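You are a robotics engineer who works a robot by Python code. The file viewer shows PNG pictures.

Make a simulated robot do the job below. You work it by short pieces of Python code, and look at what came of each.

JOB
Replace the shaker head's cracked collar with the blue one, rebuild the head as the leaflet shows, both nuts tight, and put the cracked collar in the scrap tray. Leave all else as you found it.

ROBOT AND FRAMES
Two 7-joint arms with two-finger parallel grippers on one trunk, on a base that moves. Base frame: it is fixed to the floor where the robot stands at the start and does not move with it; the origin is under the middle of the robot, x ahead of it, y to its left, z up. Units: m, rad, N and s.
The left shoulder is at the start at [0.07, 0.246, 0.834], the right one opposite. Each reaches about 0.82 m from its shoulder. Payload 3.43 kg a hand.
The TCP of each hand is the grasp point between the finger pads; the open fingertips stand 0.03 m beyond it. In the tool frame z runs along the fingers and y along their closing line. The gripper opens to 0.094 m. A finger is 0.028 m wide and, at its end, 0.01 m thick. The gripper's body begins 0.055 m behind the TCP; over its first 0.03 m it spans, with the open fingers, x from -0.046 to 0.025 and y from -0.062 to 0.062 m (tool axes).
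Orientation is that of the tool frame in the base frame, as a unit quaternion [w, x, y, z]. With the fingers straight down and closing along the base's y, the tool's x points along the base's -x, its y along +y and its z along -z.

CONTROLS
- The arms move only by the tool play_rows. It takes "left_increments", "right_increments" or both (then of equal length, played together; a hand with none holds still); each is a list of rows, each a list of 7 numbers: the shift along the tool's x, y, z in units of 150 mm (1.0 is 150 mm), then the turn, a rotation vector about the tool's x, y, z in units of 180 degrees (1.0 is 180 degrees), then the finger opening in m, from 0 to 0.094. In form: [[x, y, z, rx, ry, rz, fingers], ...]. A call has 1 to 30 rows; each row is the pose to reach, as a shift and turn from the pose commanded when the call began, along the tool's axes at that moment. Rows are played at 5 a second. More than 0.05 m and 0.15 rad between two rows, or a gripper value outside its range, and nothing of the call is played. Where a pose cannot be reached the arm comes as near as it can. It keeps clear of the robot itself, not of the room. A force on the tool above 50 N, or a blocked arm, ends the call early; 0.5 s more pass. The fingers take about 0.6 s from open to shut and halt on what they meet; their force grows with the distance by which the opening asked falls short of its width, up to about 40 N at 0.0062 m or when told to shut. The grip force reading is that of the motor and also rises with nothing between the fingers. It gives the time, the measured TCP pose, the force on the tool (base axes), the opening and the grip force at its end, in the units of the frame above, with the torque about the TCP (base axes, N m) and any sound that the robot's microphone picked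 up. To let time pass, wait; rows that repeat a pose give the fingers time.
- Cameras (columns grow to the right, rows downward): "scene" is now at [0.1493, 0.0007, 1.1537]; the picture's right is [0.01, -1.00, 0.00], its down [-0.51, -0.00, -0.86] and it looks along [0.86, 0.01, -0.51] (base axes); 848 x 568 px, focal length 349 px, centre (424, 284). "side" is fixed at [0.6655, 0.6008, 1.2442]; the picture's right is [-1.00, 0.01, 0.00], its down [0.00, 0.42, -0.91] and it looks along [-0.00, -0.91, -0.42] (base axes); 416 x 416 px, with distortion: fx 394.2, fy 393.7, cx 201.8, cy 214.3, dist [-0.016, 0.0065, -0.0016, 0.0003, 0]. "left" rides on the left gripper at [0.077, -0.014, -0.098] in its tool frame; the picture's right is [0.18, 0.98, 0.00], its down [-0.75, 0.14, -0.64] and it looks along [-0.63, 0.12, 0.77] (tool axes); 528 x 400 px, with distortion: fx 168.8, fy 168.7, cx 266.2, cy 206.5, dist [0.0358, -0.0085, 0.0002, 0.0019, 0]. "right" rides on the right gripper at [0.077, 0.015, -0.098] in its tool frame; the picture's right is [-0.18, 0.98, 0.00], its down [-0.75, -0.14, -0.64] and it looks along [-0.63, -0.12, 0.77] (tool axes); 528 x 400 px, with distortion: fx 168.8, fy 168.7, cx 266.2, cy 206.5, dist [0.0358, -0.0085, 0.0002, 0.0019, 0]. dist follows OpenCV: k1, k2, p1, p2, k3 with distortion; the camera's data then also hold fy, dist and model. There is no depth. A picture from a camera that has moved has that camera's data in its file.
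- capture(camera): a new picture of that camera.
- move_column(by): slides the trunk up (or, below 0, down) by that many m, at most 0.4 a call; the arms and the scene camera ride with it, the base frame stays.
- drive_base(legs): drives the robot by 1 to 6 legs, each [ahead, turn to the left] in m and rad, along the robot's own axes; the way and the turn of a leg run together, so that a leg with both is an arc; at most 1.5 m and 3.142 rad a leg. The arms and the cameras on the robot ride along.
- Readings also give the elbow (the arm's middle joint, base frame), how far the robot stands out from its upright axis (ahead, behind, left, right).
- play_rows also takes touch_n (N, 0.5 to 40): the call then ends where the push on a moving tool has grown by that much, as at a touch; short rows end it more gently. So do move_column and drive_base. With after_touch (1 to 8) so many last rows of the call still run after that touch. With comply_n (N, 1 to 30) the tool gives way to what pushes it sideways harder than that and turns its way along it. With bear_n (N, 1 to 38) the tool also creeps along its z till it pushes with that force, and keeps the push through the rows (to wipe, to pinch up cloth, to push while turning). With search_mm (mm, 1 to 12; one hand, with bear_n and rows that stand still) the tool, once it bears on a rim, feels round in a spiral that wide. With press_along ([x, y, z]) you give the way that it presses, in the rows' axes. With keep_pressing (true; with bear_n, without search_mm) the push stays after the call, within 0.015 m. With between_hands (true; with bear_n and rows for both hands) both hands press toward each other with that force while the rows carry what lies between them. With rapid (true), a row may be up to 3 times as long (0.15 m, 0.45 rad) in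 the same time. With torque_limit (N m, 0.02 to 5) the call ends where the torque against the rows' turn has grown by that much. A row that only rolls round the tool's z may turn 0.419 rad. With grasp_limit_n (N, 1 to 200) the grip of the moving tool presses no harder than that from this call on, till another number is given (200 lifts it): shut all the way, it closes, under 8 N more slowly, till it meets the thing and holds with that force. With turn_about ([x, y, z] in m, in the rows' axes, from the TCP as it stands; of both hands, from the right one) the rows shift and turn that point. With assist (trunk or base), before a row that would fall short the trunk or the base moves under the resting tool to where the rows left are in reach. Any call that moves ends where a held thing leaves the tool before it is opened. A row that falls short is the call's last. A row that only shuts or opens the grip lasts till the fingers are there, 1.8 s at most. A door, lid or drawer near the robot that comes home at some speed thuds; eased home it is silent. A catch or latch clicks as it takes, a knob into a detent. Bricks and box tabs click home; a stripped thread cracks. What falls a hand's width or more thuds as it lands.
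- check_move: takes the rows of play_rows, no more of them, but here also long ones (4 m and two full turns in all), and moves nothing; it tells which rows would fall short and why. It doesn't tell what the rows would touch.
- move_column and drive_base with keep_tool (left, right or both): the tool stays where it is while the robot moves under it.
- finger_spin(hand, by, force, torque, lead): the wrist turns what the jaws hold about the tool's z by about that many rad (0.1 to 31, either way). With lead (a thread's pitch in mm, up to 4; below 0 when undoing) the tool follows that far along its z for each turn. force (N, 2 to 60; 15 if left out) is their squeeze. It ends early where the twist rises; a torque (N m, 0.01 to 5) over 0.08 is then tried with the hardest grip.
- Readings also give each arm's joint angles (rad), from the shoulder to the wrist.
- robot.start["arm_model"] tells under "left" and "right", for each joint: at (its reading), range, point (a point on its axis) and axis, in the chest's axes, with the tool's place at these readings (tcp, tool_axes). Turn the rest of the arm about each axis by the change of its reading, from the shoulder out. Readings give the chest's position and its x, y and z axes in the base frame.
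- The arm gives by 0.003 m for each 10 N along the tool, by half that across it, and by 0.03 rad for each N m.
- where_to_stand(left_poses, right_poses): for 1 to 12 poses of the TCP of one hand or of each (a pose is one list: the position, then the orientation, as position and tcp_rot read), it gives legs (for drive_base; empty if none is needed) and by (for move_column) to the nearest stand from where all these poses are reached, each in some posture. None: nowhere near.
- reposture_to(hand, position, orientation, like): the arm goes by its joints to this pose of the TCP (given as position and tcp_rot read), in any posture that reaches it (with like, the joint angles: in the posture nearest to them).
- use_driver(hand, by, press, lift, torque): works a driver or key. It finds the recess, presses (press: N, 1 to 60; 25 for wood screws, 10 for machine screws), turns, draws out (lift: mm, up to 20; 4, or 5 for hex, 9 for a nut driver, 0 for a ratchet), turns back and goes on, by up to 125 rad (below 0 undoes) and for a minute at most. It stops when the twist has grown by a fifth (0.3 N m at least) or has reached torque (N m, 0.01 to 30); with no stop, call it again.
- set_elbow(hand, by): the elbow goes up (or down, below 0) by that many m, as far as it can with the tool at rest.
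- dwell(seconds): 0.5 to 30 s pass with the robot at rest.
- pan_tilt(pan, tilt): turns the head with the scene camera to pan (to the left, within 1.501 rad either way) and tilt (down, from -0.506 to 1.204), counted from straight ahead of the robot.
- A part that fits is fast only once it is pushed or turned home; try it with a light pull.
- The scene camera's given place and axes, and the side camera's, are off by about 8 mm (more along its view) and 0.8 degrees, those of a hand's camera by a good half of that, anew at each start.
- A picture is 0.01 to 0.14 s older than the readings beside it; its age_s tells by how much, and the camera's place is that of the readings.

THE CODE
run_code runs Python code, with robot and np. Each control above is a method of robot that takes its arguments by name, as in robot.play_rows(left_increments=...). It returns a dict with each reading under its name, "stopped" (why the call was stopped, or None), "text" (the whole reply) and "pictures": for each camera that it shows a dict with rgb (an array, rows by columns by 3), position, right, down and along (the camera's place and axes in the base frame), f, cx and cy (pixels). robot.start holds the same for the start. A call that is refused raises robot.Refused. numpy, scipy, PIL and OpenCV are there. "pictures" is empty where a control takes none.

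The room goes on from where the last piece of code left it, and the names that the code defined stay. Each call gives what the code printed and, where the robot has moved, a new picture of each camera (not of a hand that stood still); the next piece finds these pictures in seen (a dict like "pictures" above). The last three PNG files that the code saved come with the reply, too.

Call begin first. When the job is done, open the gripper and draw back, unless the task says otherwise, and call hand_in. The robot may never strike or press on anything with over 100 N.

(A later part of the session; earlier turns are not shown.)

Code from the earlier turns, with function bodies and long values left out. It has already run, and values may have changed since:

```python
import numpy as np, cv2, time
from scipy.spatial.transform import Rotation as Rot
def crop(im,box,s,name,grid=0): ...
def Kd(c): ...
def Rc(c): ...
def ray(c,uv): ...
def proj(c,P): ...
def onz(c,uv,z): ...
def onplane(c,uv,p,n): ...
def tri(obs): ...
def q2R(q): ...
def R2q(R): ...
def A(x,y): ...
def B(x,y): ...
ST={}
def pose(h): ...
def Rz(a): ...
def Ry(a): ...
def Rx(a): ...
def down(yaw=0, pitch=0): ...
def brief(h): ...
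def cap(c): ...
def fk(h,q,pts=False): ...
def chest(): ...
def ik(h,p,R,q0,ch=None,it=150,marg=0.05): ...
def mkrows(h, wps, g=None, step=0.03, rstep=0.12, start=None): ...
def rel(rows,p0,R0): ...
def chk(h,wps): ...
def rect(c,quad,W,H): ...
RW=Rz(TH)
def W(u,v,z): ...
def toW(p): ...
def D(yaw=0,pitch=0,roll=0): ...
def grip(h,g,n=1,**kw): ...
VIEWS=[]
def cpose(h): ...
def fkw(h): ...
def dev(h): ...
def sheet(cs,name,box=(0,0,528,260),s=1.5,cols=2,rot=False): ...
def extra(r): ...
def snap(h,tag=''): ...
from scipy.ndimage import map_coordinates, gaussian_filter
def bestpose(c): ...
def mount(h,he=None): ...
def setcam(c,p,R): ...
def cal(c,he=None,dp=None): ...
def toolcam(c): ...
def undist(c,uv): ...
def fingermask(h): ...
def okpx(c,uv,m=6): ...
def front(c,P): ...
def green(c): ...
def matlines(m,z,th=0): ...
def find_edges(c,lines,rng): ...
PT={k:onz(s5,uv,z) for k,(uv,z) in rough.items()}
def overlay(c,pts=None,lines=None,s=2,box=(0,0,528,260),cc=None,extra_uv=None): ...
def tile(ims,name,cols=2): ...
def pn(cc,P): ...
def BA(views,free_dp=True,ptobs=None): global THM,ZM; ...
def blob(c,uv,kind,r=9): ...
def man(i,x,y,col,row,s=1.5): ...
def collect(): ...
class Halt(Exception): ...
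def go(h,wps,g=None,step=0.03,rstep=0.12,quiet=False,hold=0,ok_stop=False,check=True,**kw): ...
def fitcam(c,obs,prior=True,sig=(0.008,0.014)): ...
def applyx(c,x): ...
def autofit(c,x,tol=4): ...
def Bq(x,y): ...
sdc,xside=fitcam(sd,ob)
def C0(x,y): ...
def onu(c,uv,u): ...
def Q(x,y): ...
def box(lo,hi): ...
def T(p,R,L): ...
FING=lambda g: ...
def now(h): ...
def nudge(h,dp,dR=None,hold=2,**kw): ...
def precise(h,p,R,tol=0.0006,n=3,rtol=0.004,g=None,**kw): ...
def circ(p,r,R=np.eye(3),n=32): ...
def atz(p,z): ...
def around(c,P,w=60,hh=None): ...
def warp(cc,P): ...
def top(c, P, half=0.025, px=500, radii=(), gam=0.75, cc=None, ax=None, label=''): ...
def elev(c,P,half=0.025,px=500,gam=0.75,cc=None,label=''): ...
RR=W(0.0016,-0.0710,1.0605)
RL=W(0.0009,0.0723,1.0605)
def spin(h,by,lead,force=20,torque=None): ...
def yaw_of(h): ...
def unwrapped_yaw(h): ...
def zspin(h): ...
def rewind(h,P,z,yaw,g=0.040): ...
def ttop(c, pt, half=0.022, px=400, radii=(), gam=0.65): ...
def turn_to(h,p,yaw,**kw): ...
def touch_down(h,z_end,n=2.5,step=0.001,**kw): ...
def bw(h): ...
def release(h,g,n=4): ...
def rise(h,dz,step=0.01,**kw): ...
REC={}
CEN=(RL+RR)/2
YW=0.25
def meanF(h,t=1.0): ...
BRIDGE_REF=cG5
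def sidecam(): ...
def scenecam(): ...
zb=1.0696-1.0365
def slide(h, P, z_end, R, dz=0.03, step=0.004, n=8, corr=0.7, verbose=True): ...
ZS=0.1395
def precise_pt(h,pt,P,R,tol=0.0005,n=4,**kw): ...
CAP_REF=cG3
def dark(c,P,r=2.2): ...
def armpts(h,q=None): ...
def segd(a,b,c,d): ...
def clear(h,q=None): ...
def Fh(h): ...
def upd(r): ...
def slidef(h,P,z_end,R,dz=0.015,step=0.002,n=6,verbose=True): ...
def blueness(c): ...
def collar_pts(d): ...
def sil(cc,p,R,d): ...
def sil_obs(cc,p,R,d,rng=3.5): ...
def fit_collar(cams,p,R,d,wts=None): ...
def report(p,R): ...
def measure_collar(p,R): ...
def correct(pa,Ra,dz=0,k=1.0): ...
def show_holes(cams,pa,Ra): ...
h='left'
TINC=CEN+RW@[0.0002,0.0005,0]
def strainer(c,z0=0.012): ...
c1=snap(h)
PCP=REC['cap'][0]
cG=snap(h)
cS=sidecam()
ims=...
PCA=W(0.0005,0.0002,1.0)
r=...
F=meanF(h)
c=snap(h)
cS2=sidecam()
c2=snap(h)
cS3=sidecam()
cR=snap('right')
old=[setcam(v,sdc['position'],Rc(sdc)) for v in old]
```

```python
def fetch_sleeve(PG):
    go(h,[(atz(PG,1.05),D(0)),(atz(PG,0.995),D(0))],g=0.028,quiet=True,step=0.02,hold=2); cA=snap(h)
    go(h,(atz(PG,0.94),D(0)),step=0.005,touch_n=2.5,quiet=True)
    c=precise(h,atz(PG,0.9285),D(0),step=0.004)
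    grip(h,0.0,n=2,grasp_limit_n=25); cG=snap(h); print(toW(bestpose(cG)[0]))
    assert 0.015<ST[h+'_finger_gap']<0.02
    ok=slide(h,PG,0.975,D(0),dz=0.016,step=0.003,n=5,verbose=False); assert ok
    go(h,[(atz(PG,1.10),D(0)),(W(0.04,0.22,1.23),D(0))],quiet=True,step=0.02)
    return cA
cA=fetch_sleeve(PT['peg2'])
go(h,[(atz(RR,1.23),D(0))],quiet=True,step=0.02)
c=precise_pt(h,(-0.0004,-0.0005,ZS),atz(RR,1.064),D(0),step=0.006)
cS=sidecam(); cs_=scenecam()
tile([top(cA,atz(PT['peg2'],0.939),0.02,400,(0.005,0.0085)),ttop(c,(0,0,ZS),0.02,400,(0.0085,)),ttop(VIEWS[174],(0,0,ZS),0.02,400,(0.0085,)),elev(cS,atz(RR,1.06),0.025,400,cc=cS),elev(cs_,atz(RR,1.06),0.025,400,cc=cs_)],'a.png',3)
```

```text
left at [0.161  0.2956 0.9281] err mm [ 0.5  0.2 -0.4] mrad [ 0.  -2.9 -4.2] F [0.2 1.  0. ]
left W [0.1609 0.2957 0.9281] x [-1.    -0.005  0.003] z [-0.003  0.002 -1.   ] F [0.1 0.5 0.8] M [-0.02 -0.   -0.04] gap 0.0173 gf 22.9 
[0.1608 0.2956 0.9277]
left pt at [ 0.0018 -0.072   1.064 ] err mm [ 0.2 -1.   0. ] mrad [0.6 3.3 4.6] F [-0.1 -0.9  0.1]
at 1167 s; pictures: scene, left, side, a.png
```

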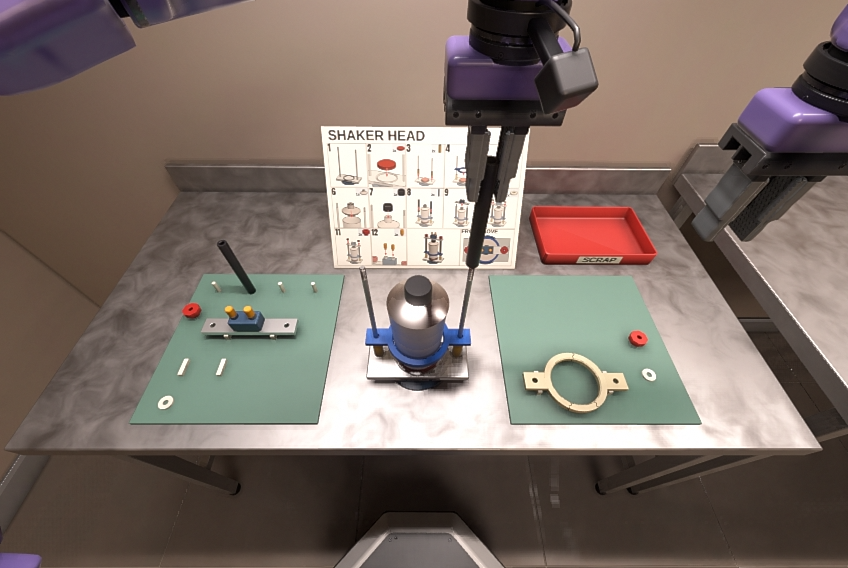

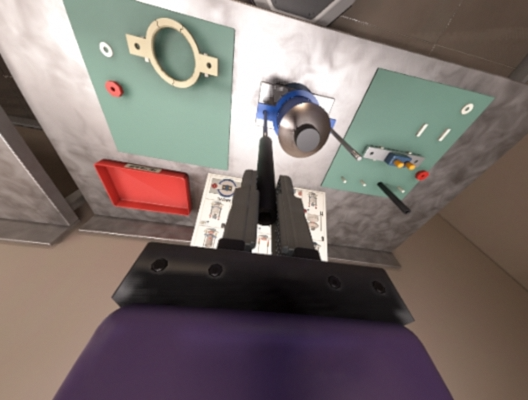

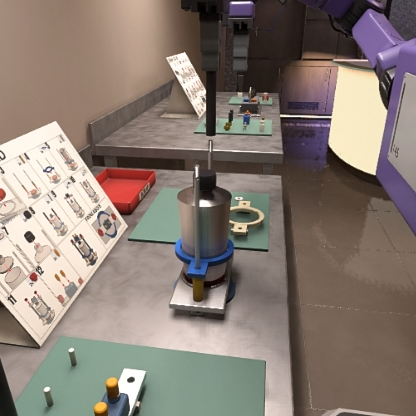

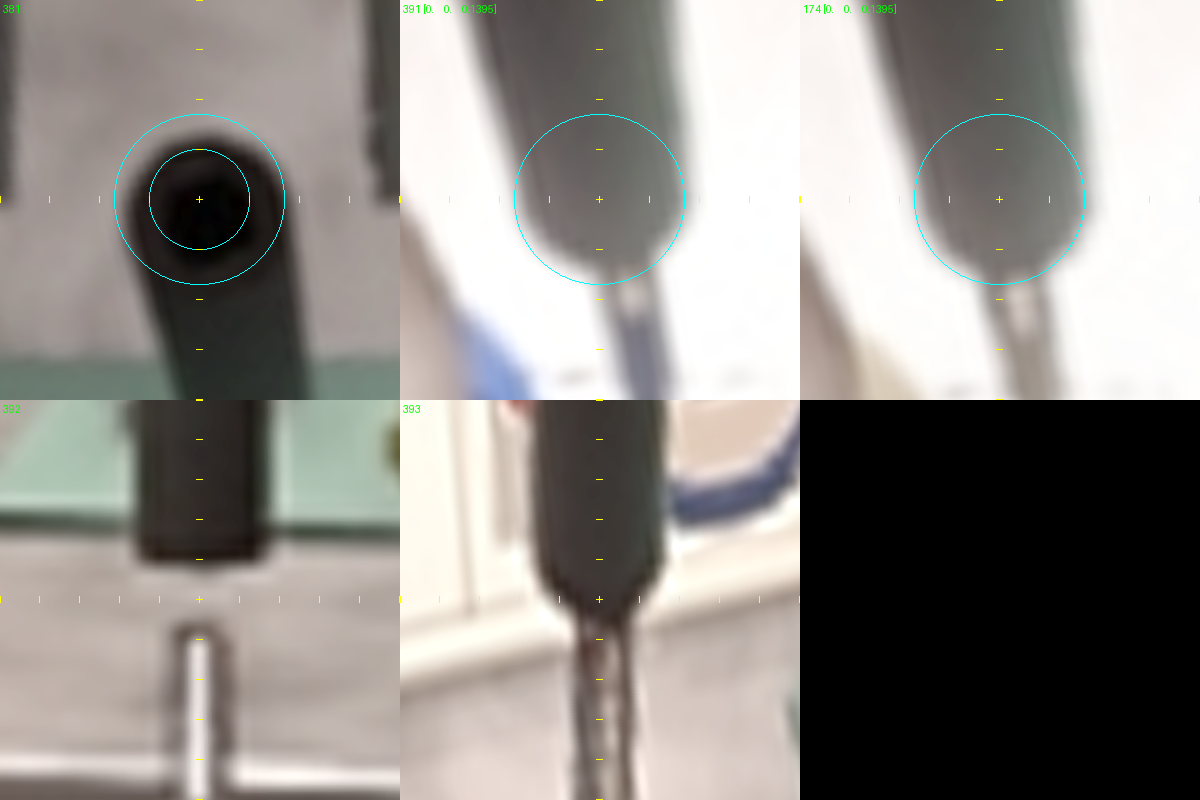

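```python
def put_sleeve(ROD):
    r=touch_down(h,cpose(h)[0][2]-0.018,n=2.0,step=0.0008)
    assert not r['stopped']
    upd(robot.dwell(seconds=0.5))
    P=now(h)[0]*0.3+0.7*ROD
    ok=slidef(h,P,1.025,D(0),dz=0.025,step=0.003,n=6); assert ok
    r=touch_down(h,cpose(h)[0][2]-0.016,n=3.5,step=0.0008); print(meanF(h))
    c=snap(h); print(toW(bestpose(c)[0]))
    assert r['stopped'] and now(h)[0][2]<1.0195
    release(h,0.026)
    rise(h,0.085,step=0.008,touch_n=3); return snap(h)
c=put_sleeve(RR)
tile([top(v,atz(RR,1.0275),0.02,400,(0.005,0.0085)) for v in(c,VIEWS[168])],'a.png')
```

```text
left W [ 0.0024 -0.0714  1.1862] x [-1.    -0.005  0.005] z [-0.005  0.002 -1.   ] F [-1.2 -0.7 -0.6] M [0.   0.03 0.02] gap 0.0173 gf 22.5 
left W [ 0.0028 -0.0708  1.1601] x [-1.    -0.004  0.008] z [-0.008 -0.    -1.   ] F [-1.4 -0.5  0.2] M [-0.06  0.12  0.01] gap 0.0173 gf 22.7 
left W [ 0.0025 -0.0716  1.1357] x [-1.    -0.003  0.005] z [-0.005  0.001 -1.   ] F [-0.3 -0.  -0.1] M [-0.03 -0.    0.  ] gap 0.0173 gf 22.6 
left W [ 0.0024 -0.0707  1.1113] x [-1.    -0.003  0.005] z [-0.005  0.002 -1.   ] F [ 0.2 -0.1  0.5] M [-0.   -0.03 -0.02] gap 0.0173 gf 23.2 
left W [ 0.0006 -0.0711  1.0849] x [-1.    -0.003  0.004] z [-0.004  0.    -1.   ] F [ 0.4  0.4 -0.7] M [-0.03 -0.02  0.03] gap 0.0173 gf 22.8 
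left W [ 0.002  -0.0704  1.0604] x [-1.    -0.004  0.003] z [-0.003  0.001 -1.   ] F [ 0.1  0.1 -0.2] M [-0.   -0.04  0.  ] gap 0.0173 gf 23.1 
left W [ 0.0028 -0.0709  1.0354] x [-1.    -0.003  0.005] z [-0.005  0.002 -1.   ] F [-0.2 -0.  -1. ] M [ 0.   -0.02 -0.03] gap 0.0173 gf 22.5 
left W [ 0.0025 -0.0709  1.0254] x [-1.    -0.003  0.006] z [-0.006  0.002 -1.   ] F [ 0.3 -0.  -0.1] M [ 0.02  0.   -0.01] gap 0.0173 gf 23.5 
   >> stopped in row 17 (left hand): the force on the tool changed by as much as was asked; the commanded pose now lies on the row's line, as far along as the tool got
left W [ 0.0016 -0.0721  1.0155] x [-1.    -0.003  0.006] z [-0.006  0.004 -1.   ] F [0.  0.  0.3] M [0.02 0.01 0.  ] gap 0.0173 gf 22.2 | STOP
[-0.0572  0.3453  0.27  ]
[ 0.0018 -0.0716  1.0151]
left W [ 0.0015 -0.0723  1.0149] x [-1.    -0.002  0.006] z [-0.006  0.004 -1.   ] F [-0.5  0.3 -0.5] M [-0.02 -0.01 -0.03] gap 0.0264 gf 0.1
at 1200 s; pictures: scene, left, side, a.png
```

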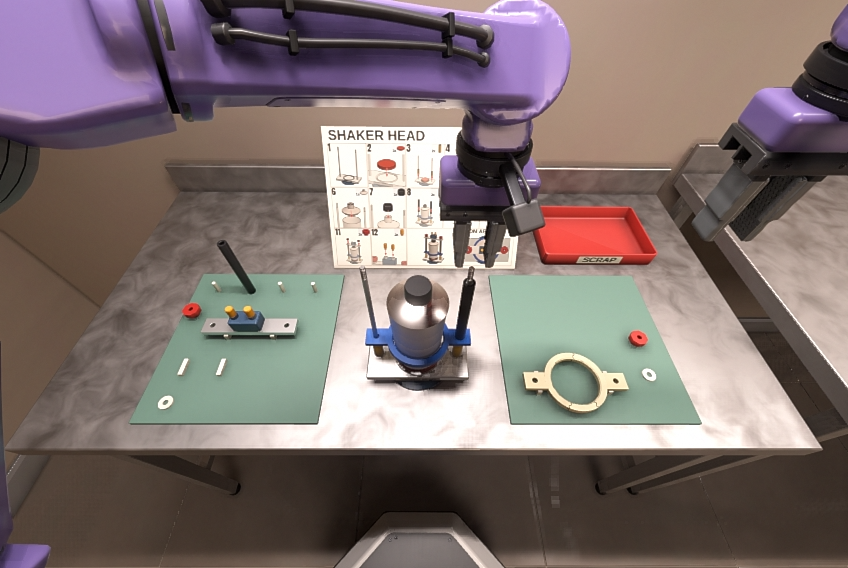

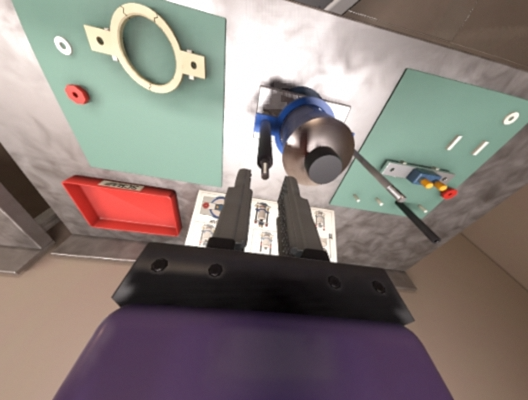

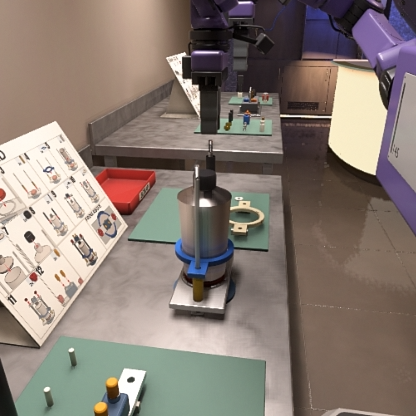

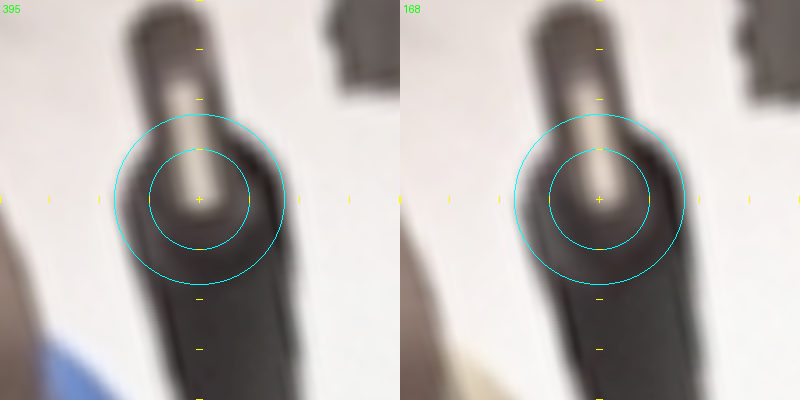

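```python
go(h,[(atz(RR,1.15),D(0)),(W(0.04,0.22,1.16),D(0))],quiet=True)
cA=fetch_sleeve(PT['peg3'])
go(h,[(atz(RL,1.23),D(0))],quiet=True,step=0.02)
c=precise_pt(h,(-0.0005,-0.0001,ZS),atz(RL,1.064),D(0),step=0.006)
cS=sidecam(); cs_=scenecam()
tile([top(cA,atz(PT['peg3'],0.939),0.02,400,(0.005,0.0085)),ttop(c,(0,0,ZS),0.02,400,(0.0085,)),ttop(VIEWS[391],(0,0,ZS),0.02,400,(0.0085,)),elev(cS,atz(RL,1.06),0.025,400,cc=cS),elev(cs_,atz(RL,1.06),0.025,400,cc=cs_)],'a.png',3)
```

```text
left at [0.1603 0.3655 0.9282] err mm [-0.   0.1 -0.3] mrad [ 2.7 -0.1 -3.8] F [-0.8  0.3 -0.3]
left W [0.1604 0.3652 0.9296] x [-1.     0.003 -0.002] z [ 0.002  0.004 -1.   ] F [ 0.4 -0.2  0.4] M [-0.    0.01  0.  ] gap 0.0175 gf 22.9 
[0.1601 0.365  0.9295]
left pt at [0.0004 0.0721 1.0638] err mm [-0.5 -0.2 -0.2] mrad [-3.3 -2.5 -3.3] F [-0.5  1.7 -1.4]
at 1228 s; pictures: scene, left, side, a.png
```

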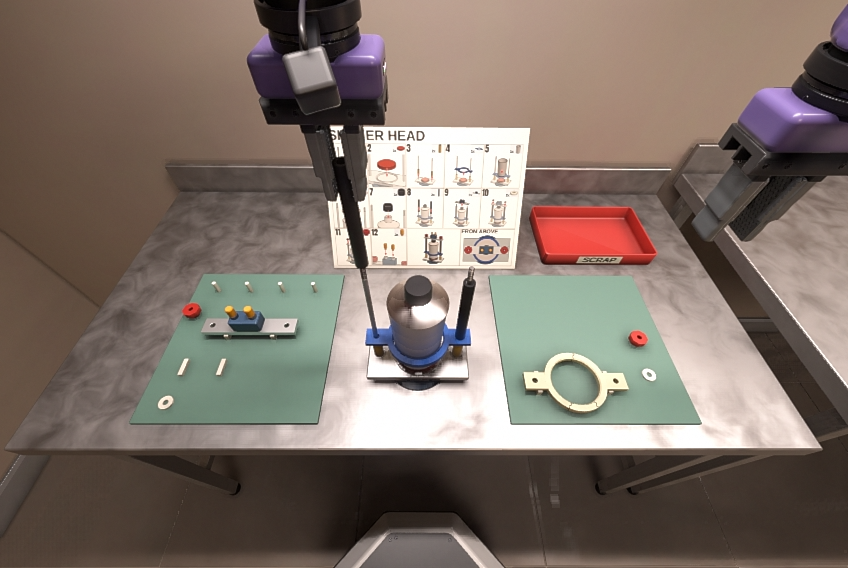

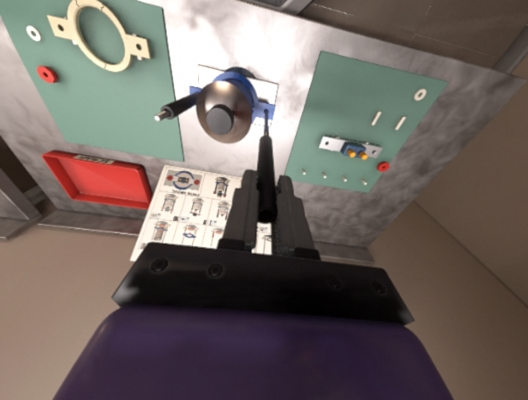

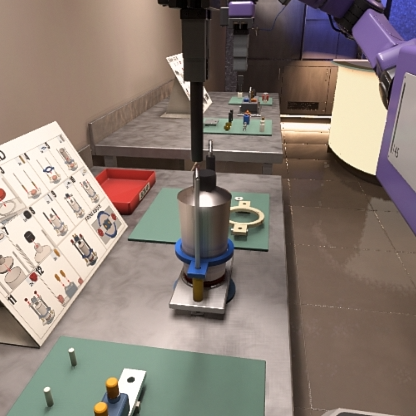

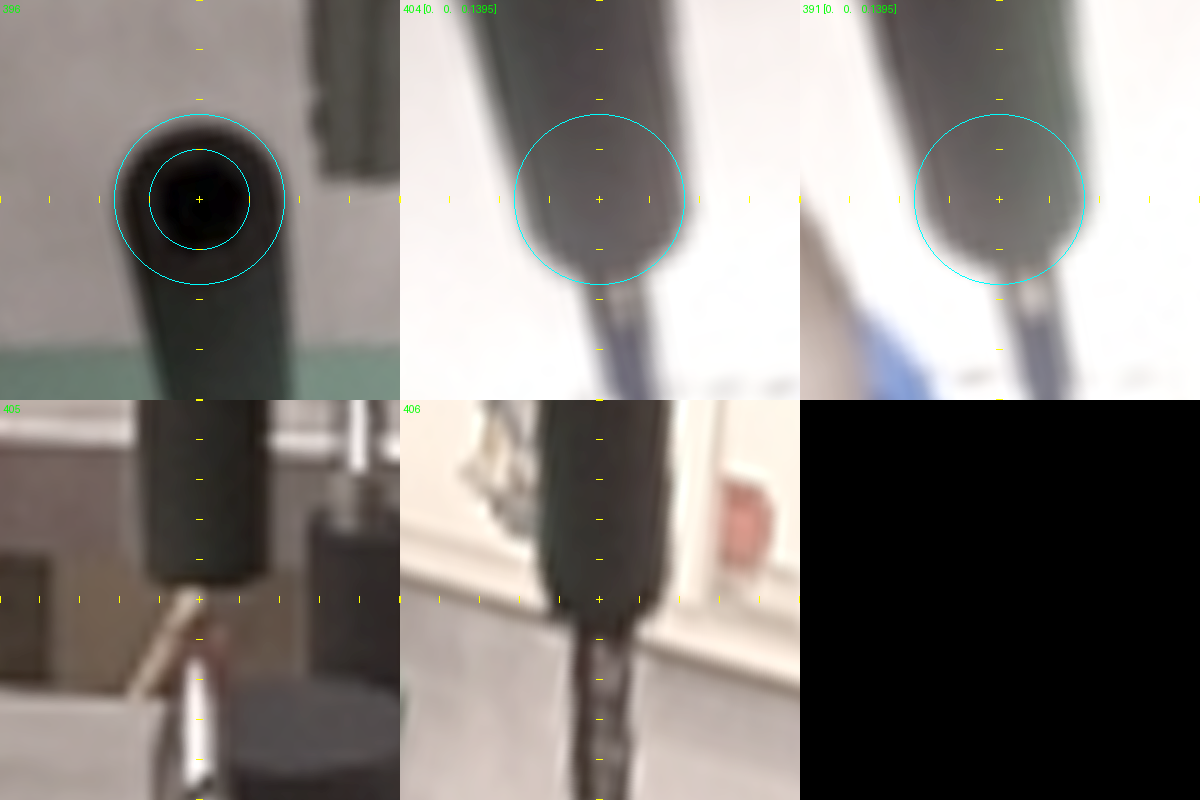

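```python
nudge(h,RW@np.array([0.0008,0.0001,0]))
c=put_sleeve(RL)
tile([top(v,atz(P,1.0275),0.02,400,(0.005,0.0085)) for P in(RL,RR) for v in(c,VIEWS[146])],'a.png',4)
```

```text
left W [0.0015 0.0743 1.1864] x [-1.     0.004 -0.003] z [ 0.003 -0.004 -1.   ] F [-0.2  0.9 -0.7] M [-0.01 -0.   -0.03] gap 0.0175 gf 23.4 
left W [0.0014 0.0734 1.1605] x [-1.     0.003 -0.003] z [ 0.003 -0.003 -1.   ] F [ 0.7  0.7 -0.2] M [ 0.07 -0.07  0.02] gap 0.0175 gf 23.1 
left W [0.0025 0.0729 1.135 ] x [-1.     0.003 -0.002] z [ 0.002 -0.002 -1.   ] F [1.2 0.8 0.1] M [ 0.05  0.03 -0.03] gap 0.0175 gf 23.0 
left W [0.0015 0.0723 1.11  ] x [-1.     0.003 -0.003] z [ 0.003  0.    -1.   ] F [ 0.3  2.2 -0.5] M [0.16 0.03 0.  ] gap 0.0175 gf 22.8 
left W [0.0008 0.0739 1.084 ] x [-1.     0.003 -0.004] z [ 0.004 -0.004 -1.   ] F [ 0.2  0.1 -0.7] M [-0.   -0.03  0.04] gap 0.0175 gf 23.2 
left W [0.0015 0.0725 1.0596] x [-1.     0.003 -0.002] z [ 0.002 -0.001 -1.   ] F [-0.6  0.8 -0.2] M [0.09 0.02 0.04] gap 0.0175 gf 23.0 
left W [0.0011 0.0727 1.0336] x [-1.     0.003 -0.003] z [ 0.003 -0.003 -1.   ] F [0.5 1.3 0.1] M [ 0.06 -0.04 -0.01] gap 0.0175 gf 23.3 
left W [0.0015 0.0729 1.0264] x [-1.     0.003 -0.004] z [ 0.004 -0.002 -1.   ] F [-0.6  0.1  1. ] M [0.09 0.   0.04] gap 0.0175 gf 23.2 
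   >> stopped in row 14 (left hand): the force on the tool changed by as much as was asked; the commanded pose now lies on the row's line, as far along as the tool got
left W [0.0015 0.0732 1.017 ] x [-1.     0.002 -0.003] z [ 0.003 -0.002 -1.   ] F [-0.3  0.9 -0.7] M [0.02 0.02 0.02] gap 0.0175 gf 23.3 | STOP
[-0.1128  0.5591  0.41  ]
[0.0014 0.0727 1.0166]
left W [0.0021 0.073  1.0171] x [-1.     0.002 -0.004] z [ 0.004 -0.003 -1.   ] F [0.4 0.4 0.3] M [-0.01  0.05 -0.02] gap 0.0264 gf 0.1
at 1260 s; pictures: scene, left, side, a.png
```

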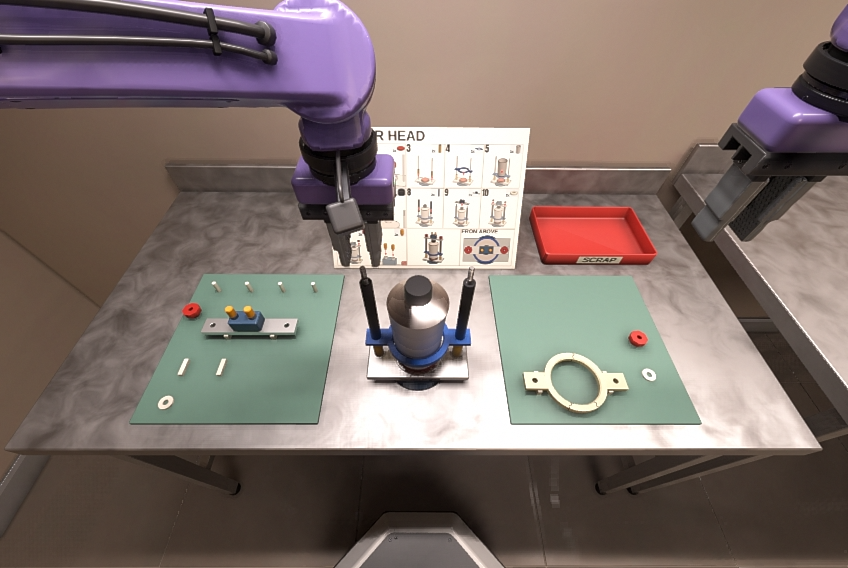

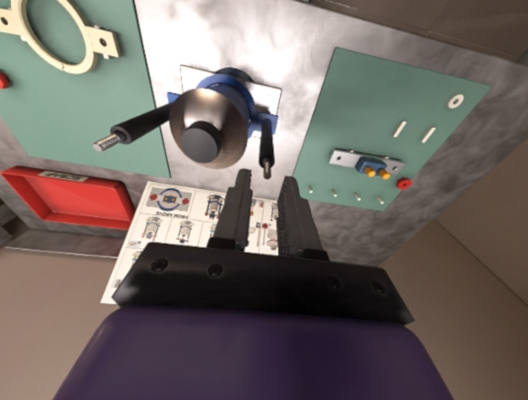

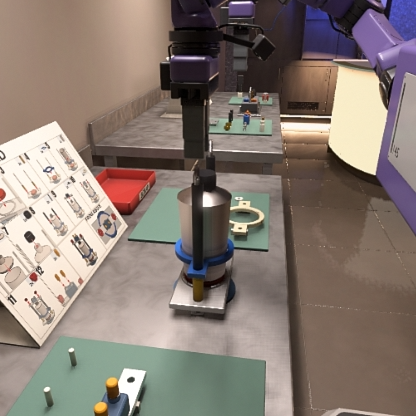

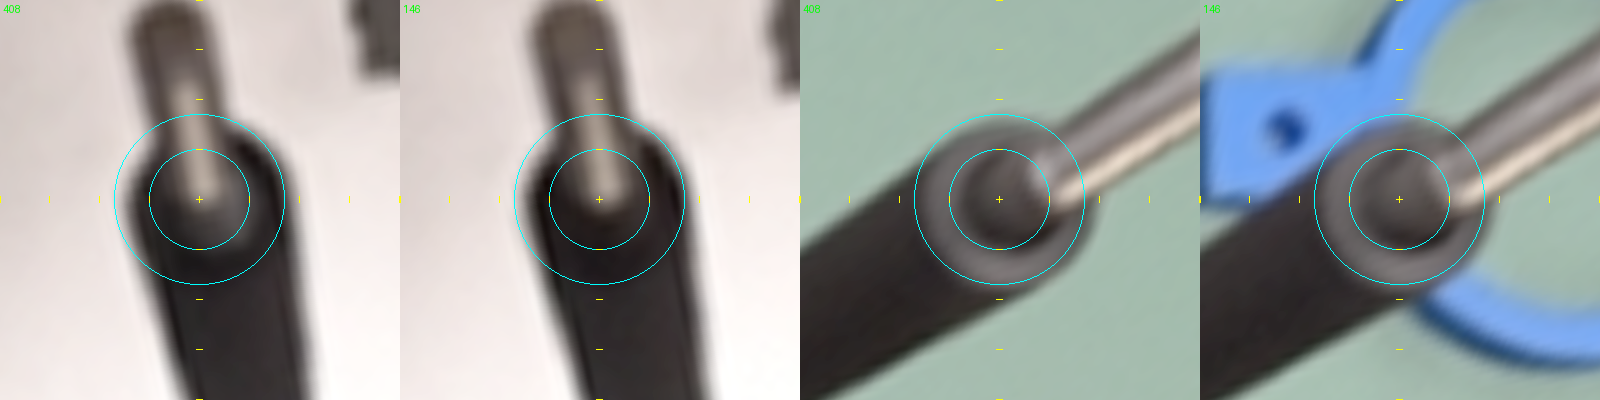

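```python
PBR=REC['bridge'][0]+RW@[0.0005,0,0]
go(h,[(atz(RL,1.15),D(0)),(W(0.04,0.28,1.14),D(YW)),(atz(PBR,1.0),D(YW)),(atz(PBR,0.92),D(YW))],g=0.068,quiet=True,step=0.025)
go(h,(atz(PBR,0.86),D(YW)),step=0.006,touch_n=3,quiet=True)
c=precise(h,atz(PBR,0.8464),D(YW),step=0.004)
grip(h,0.0,n=2,grasp_limit_n=35); cG=snap(h); print(toW(bestpose(cG)[0]))
rise(h,0.02,step=0.003)
go(h,[(atz(PBR,1.0),D(YW)),(W(0.03,0.28,1.15),D(YW)),(atz(CEN,1.15),D(YW))],quiet=True,step=0.02,hold=2); cH=snap(h)
def hole_tool(c,pt,half=0.009):
    tc=toolcam(c); n=181; s=np.linspace(-half,half,n); G=np.array(pt)+s[:,None,None]*np.array([1.,0,0])+s[None,:,None]*np.array([0,1.,0])
    g=warp(tc,G).astype(float)[...,0]; bg=np.median(np.r_[g[0],g[-1],g[:,0],g[:,-1]]); 
    from scipy.optimize import minimize
    a=np.linspace(0,2*np.pi,48,endpoint=False); k=(n-1)/2/half
    def f(x):
        v=[map_coordinates(g,[(n-1)/2+k*(x[0]*1e-3+r*np.cos(a)),(n-1)/2+k*(x[1]*1e-3+r*np.sin(a))],order=1) for r in(0.0044,0.0056)]
        return -np.sqrt(np.maximum(v[1]-v[0],0)+1).sum()
    s_=minimize(f,[0.01,0.01],method='Nelder-Mead',options=dict(initial_simplex=[[0,0],[-1,0],[0,-1]]))
    return np.array(pt)+[s_.x[0]*1e-3,s_.x[1]*1e-3,0]
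for v in (BRIDGE_REF,cH): print(hole_tool(v,(0,0.0716,zb))*1000,hole_tool(v,(0,-0.0716,zb))*1000)
tile([ttop(v,(0,y,zb),0.016,380,(0.005,)) for y in(0.0716,-0.0716) for v in(cH,BRIDGE_REF)],'a.png',4)
```

```text
left at [0.0587 0.3311 0.8457] err mm [-0.3  0.6 -0.7] mrad [-0.9 -3.4 -0.8] F [-0.2 -0.7 -0.4]
left W [0.0586 0.3307 0.847 ] x [-1.    -0.004 -0.002] z [ 0.002  0.001 -1.   ] F [-0.2  0.9  2.6] M [-0.09  0.07 -0.04] gap 0.0556 gf 32.1 
[0.0584 0.3308 0.8468]
[-0.8498 71.6106 33.1   ] [ -0.4625 -72.4     33.1   ]
[-0.2    71.4402 33.1   ] [ -0.7106 -72.4     33.1   ]
at 1282 s; pictures: scene, left, side, a.png
```

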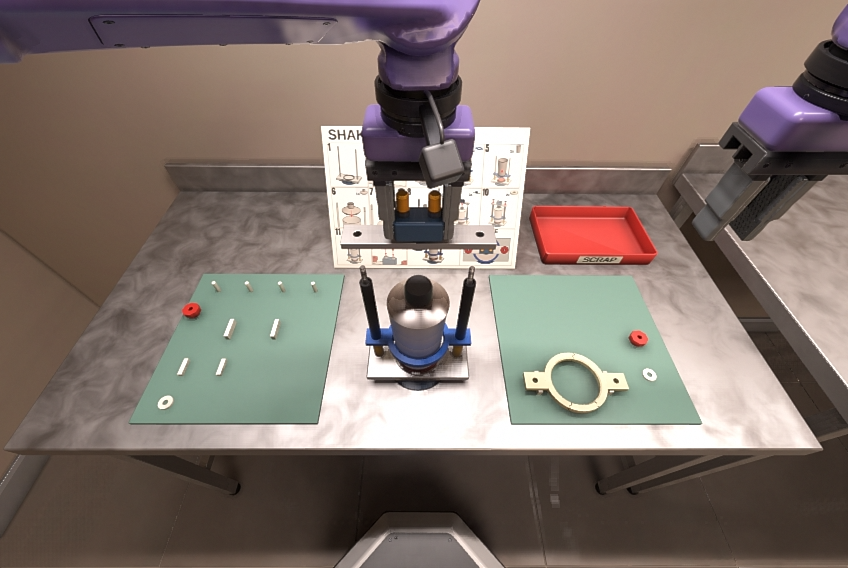

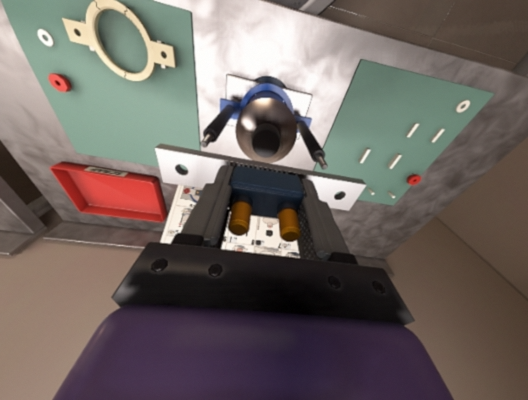

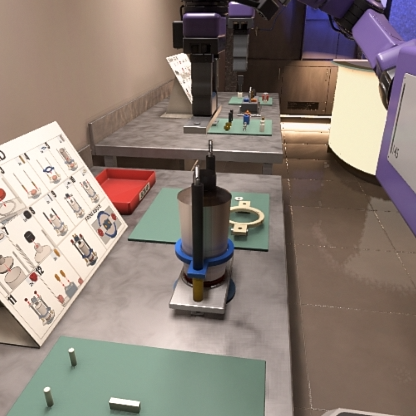

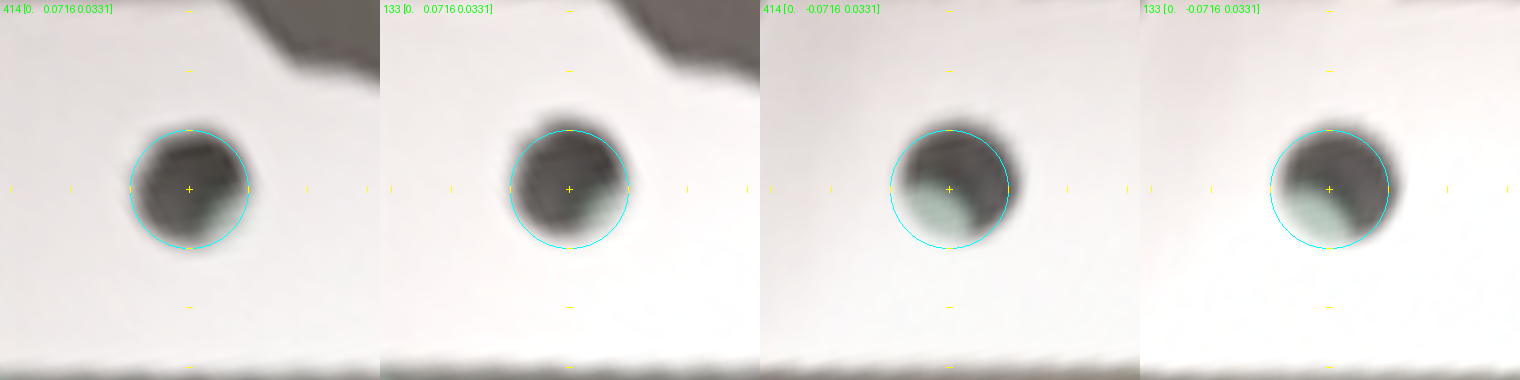

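```python
zb2=0.0326
HLt,HRt=hole_tool(cH,(0,0.0716,zb2)),hole_tool(cH,(0,-0.0716,zb2)); print(HLt*1000,HRt*1000)
go(h,(atz(CEN,1.112),D(YW)),step=0.006,touch_n=3,quiet=True,hold=2)
def bridge_err():
    c=snap(h); pm,Rm=bestpose(c); a=pm+Rm@HLt; b=pm+Rm@HRt; eL=RW.T@(a-RL); eR=RW.T@(b-RR)
    print('TCP',toW(pm),'hole err mm L',(eL[:2]*1000).round(1),'R',(eR[:2]*1000).round(1)); return c,pm,eL,eR
for i in range(6):
    c,pm,eL,eR=bridge_err()
    dz=1.1025-pm[2]
    if max(np.hypot(*eL[:2]),np.hypot(*eR[:2]))<0.0007 and abs(dz)<0.0015: break
    e=-(eL+eR)/2; e[2]=0; a=(eL[0]-eR[0])/0.1433
    nudge(h,RW@e*0.75+[0,0,dz],Rot.from_rotvec([0,0,a*0.75]).as_matrix(),step=0.003)
cS=sidecam(); cs_=scenecam()
ims=[elev(cS,atz(RL,1.06),0.025,380,cc=cS),elev(cs_,atz(RL,1.06),0.025,380,cc=cs_),elev(cs_,atz(RR,1.06),0.025,380,cc=cs_)]
if max(np.hypot(*eL[:2]),np.hypot(*eR[:2]))<0.001:
    r=touch_down(h,cpose(h)[0][2]-0.012,n=2.5,step=0.0006,hold=2); print(meanF(h))
c=snap(h)
tile(ims+[ttop(c,(0,y,zb2),0.016,380,(0.005,)) for y in(0.0716,-0.0716)],'a.png',3)
```

```text
[ 0.1499 71.0001 32.6   ] [ -0.4    -72.1623  32.6   ]
TCP [ 0.0001 -0.0005  1.1121] hole err mm L [-1.1 -1.8] R [-0.8 -1.7]
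TCP [0.0024 0.0019 1.1026] hole err mm L [1.2 0.7] R [1.6 0.8]
TCP [0.0014 0.0015 1.1035] hole err mm L [0.2 0.2] R [0.6 0.4]
TCP [-0.0004  0.0002  1.1021] hole err mm L [-1.6 -1.1] R [-1.3 -0.9]
TCP [0.0009 0.0014 1.1018] hole err mm L [-0.3  0.1] R [0.  0.3]
left W [0.     0.0008 1.0898] x [-1.    -0.004 -0.003] z [ 0.003  0.001 -1.   ] F [ 0.2  0.3 -3.6] M [0.   0.   0.01] gap 0.0556 gf 31.4 
[-0.0016  0.0707 -3.03  ]
at 1293 s; pictures: scene, left, side, a.png
```

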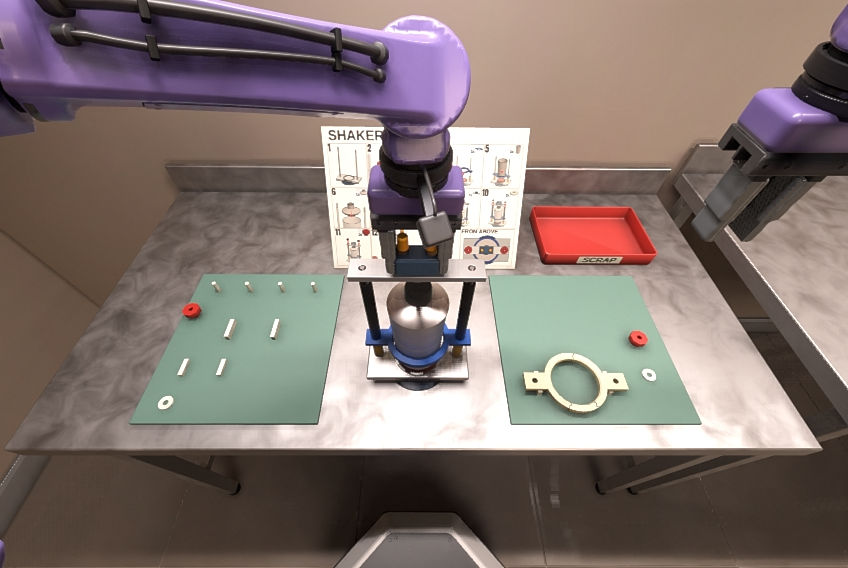

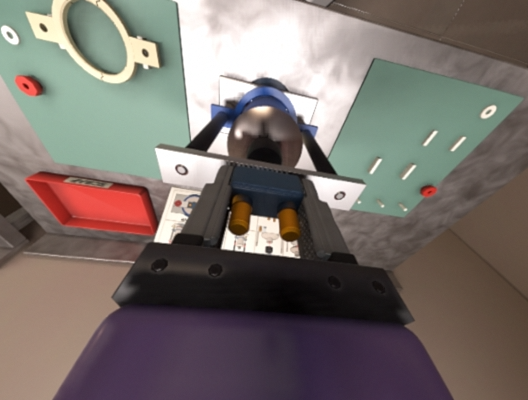

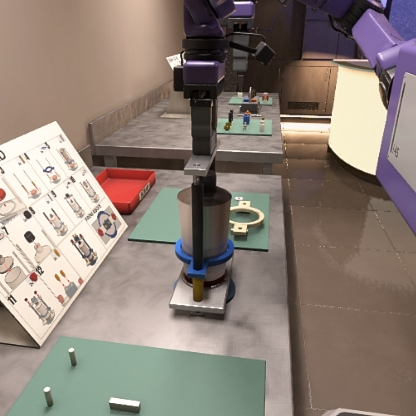

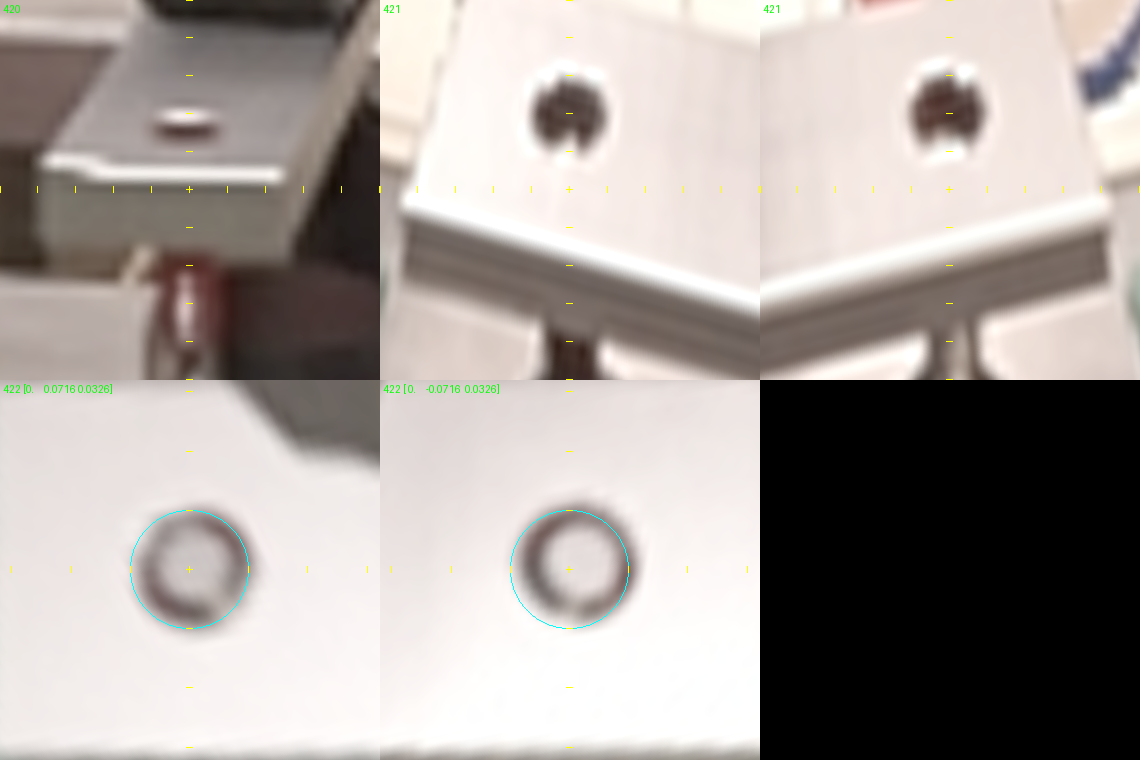

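```python
ok=slidef(h,W(0.0009,0.0010,1),1.076,cpose(h)[1],dz=0.008,step=0.0012,n=4); assert ok
r=touch_down(h,cpose(h)[0][2]-0.012,n=5,step=0.0006); F=meanF(h); print(F)
c=snap(h); print(toW(bestpose(c)[0]),'was',toW(REC['bridge_on'][0]))
assert r['stopped'] and now(h)[0][2]<1.072
if F[2]<-1: nudge(h,[0,0,-0.0007]); print(meanF(h))
release(h,0.068)
rise(h,0.058,step=0.006,touch_n=3); c2=snap(h)
go(h,[(atz(CEN,1.17),D(0)),(W(-0.02,0.3,1.17),D(0))],quiet=True,hold=2)
cS=sidecam()
tile([top(v,atz(CEN,1.0368),0.1,600) for v in(c2,VIEWS[124])]+[elev(v,atz(RL,1.04),0.06,600,cc=v) for v in(cS,sdc)],'a.png',2)
```

```text
left W [0.0013 0.0005 1.0812] x [-1.    -0.003 -0.002] z [ 0.002  0.003 -1.   ] F [ 0.  -0.1 -3.2] M [-0.01 -0.    0.  ] gap 0.0556 gf 32.1 
left W [0.0018 0.001  1.0775] x [-1.    -0.003 -0.003] z [ 0.003 -0.003 -1.   ] F [-0.3  1.5 -1.6] M [-0.12  0.02 -0.04] gap 0.0556 gf 32.4 
   >> stopped in row 5 (left hand): the force on the tool changed by as much as was asked; the commanded pose now lies on the row's line, as far along as the tool got
left W [0.0016 0.0007 1.0773] x [-1.    -0.007 -0.005] z [ 0.005 -0.009 -1.   ] F [-0.4  0.5 -1.2] M [-0.09  0.01 -0.01] gap 0.0556 gf 32.0 | STOP
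[-0.2871  0.5099 -2.38  ]
[0.001  0.0019 1.0774] was [0.0008 0.0003 1.0696]
Traceback (most recent call last):
  File "code84", line 5, in <module>
    assert r['stopped'] and now(h)[0][2]<1.072
           ^^^^^^^^^^^^^^^^^^^^^^^^^^^^^^^^^^^
AssertionError
at 1300 s; pictures: scene, left, side
```

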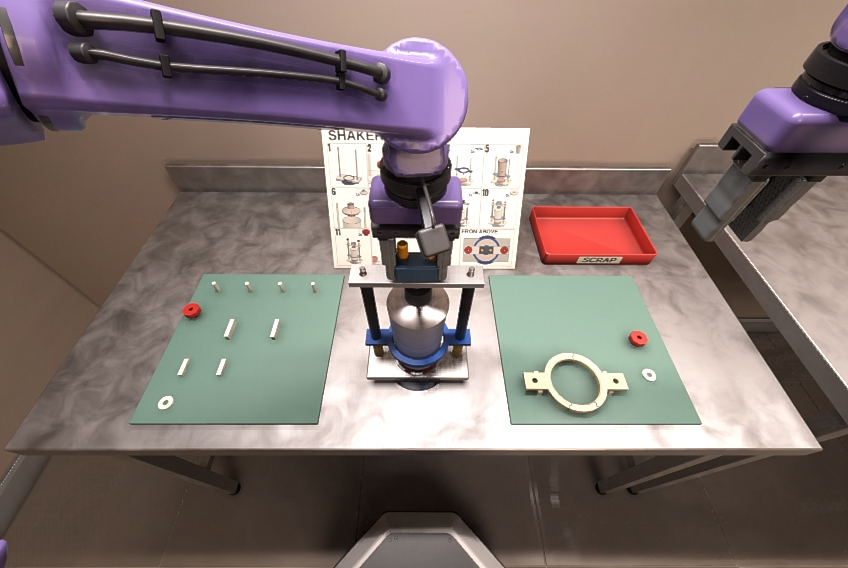

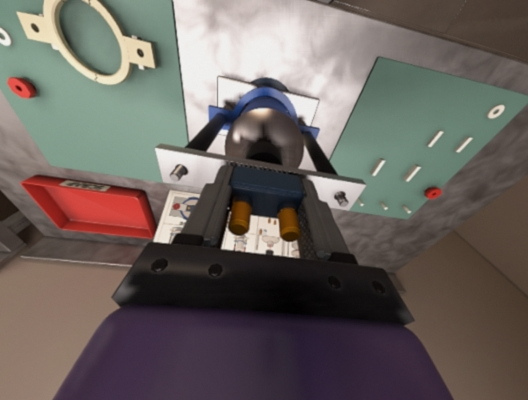

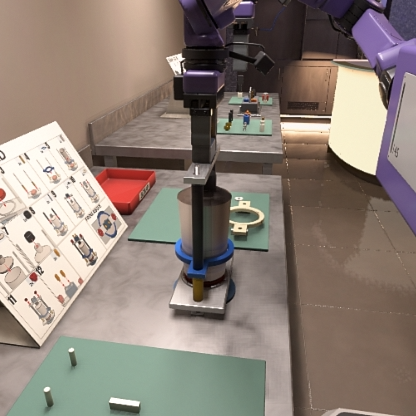

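```python
cS=sidecam(); cR=snap('right'); cs_=scenecam()
c,pm,eL,eR=bridge_err()
tile([ttop(c,(0,y,zb2),0.016,500,(0.005,)) for y in(0.0716,-0.0716)]+[elev(cS,atz(RL,1.04),0.025,500,cc=cS),elev(cR,atz(RR,1.04),0.03,500),elev(VIEWS[242],atz(RR,1.04),0.03,500),elev(VIEWS[230],atz(RL,1.04),0.03,500)],'a.png',3)
```

```text
TCP [0.001  0.0019 1.0774] hole err mm L [0.2 0.6] R [-0.   0.8]
at 1300 s; pictures: a.png
```

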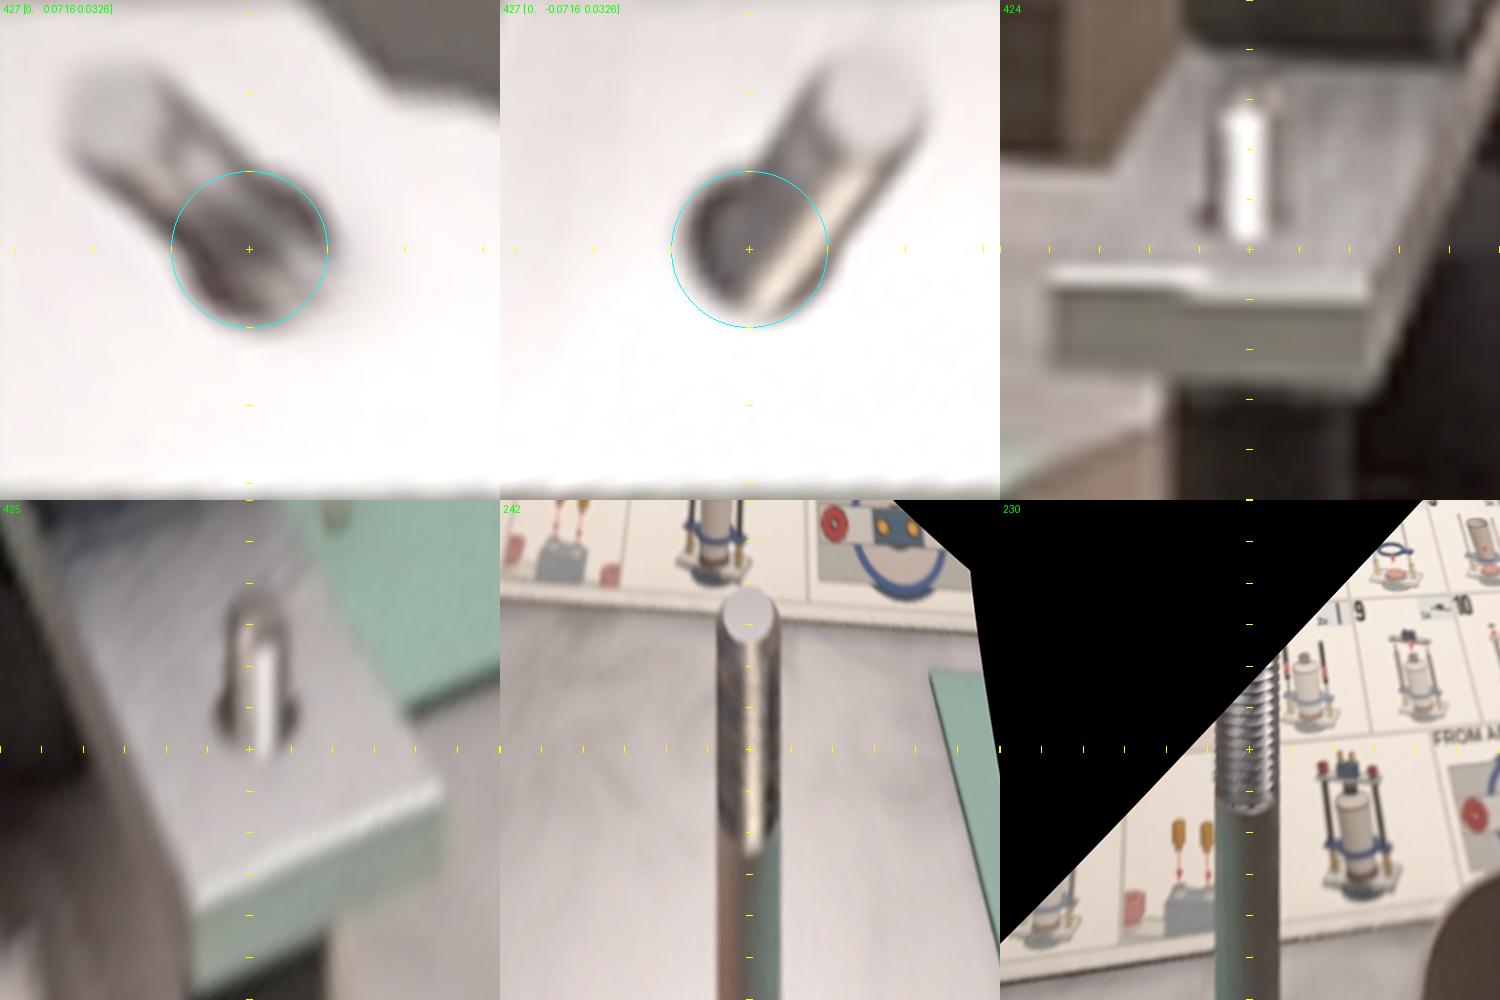

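```python
nudge(h,[0,0,0.002],step=0.001)
for i in range(5):
    c,pm,eL,eR=bridge_err()
    if max(np.hypot(*eL[:2]),np.hypot(*eR[:2]))<0.0005: break
    e=-(eL+eR)/2; e[2]=0; a=(eL[0]-eR[0])/0.1433
    nudge(h,RW@e*0.6,Rot.from_rotvec([0,0,a*0.6]).as_matrix(),step=0.003)
r=touch_down(h,cpose(h)[0][2]-0.015,n=5,step=0.0006); F=meanF(h); print(F)
c,pm,eL,eR=bridge_err()
```

```text
TCP [-0.0002  0.0011  1.0776] hole err mm L [-0.9 -0.2] R [-1.4 -0. ]
TCP [0.0011 0.001  1.0788] hole err mm L [ 0.4 -0.3] R [-0.1 -0.2]
TCP [0.0015 0.0008 1.0787] hole err mm L [ 0.8 -0.5] R [ 0.2 -0.4]
TCP [0.0015 0.0004 1.0784] hole err mm L [-0.1 -0.8] R [ 0.6 -0.7]
TCP [0.0005 0.0021 1.0786] hole err mm L [-1.3  0.9] R [-0.4  1. ]
   >> stopped in row 19 (left hand): the force on the tool changed by as much as was asked; the commanded pose now lies on the row's line, as far along as the tool got
left W [0.0017 0.0011 1.0701] x [-1.    -0.001 -0.002] z [ 0.002 -0.001 -1.   ] F [ 0.1  0.  -2.4] M [-0.02 -0.    0.01] gap 0.0556 gf 31.1 | STOP
[-0.6047  0.2242 -2.34  ]
TCP [0.0019 0.0011 1.07  ] hole err mm L [ 1.  -0.2] R [ 0.9 -0.1]
at 1310 s; pictures: scene, left, side
```

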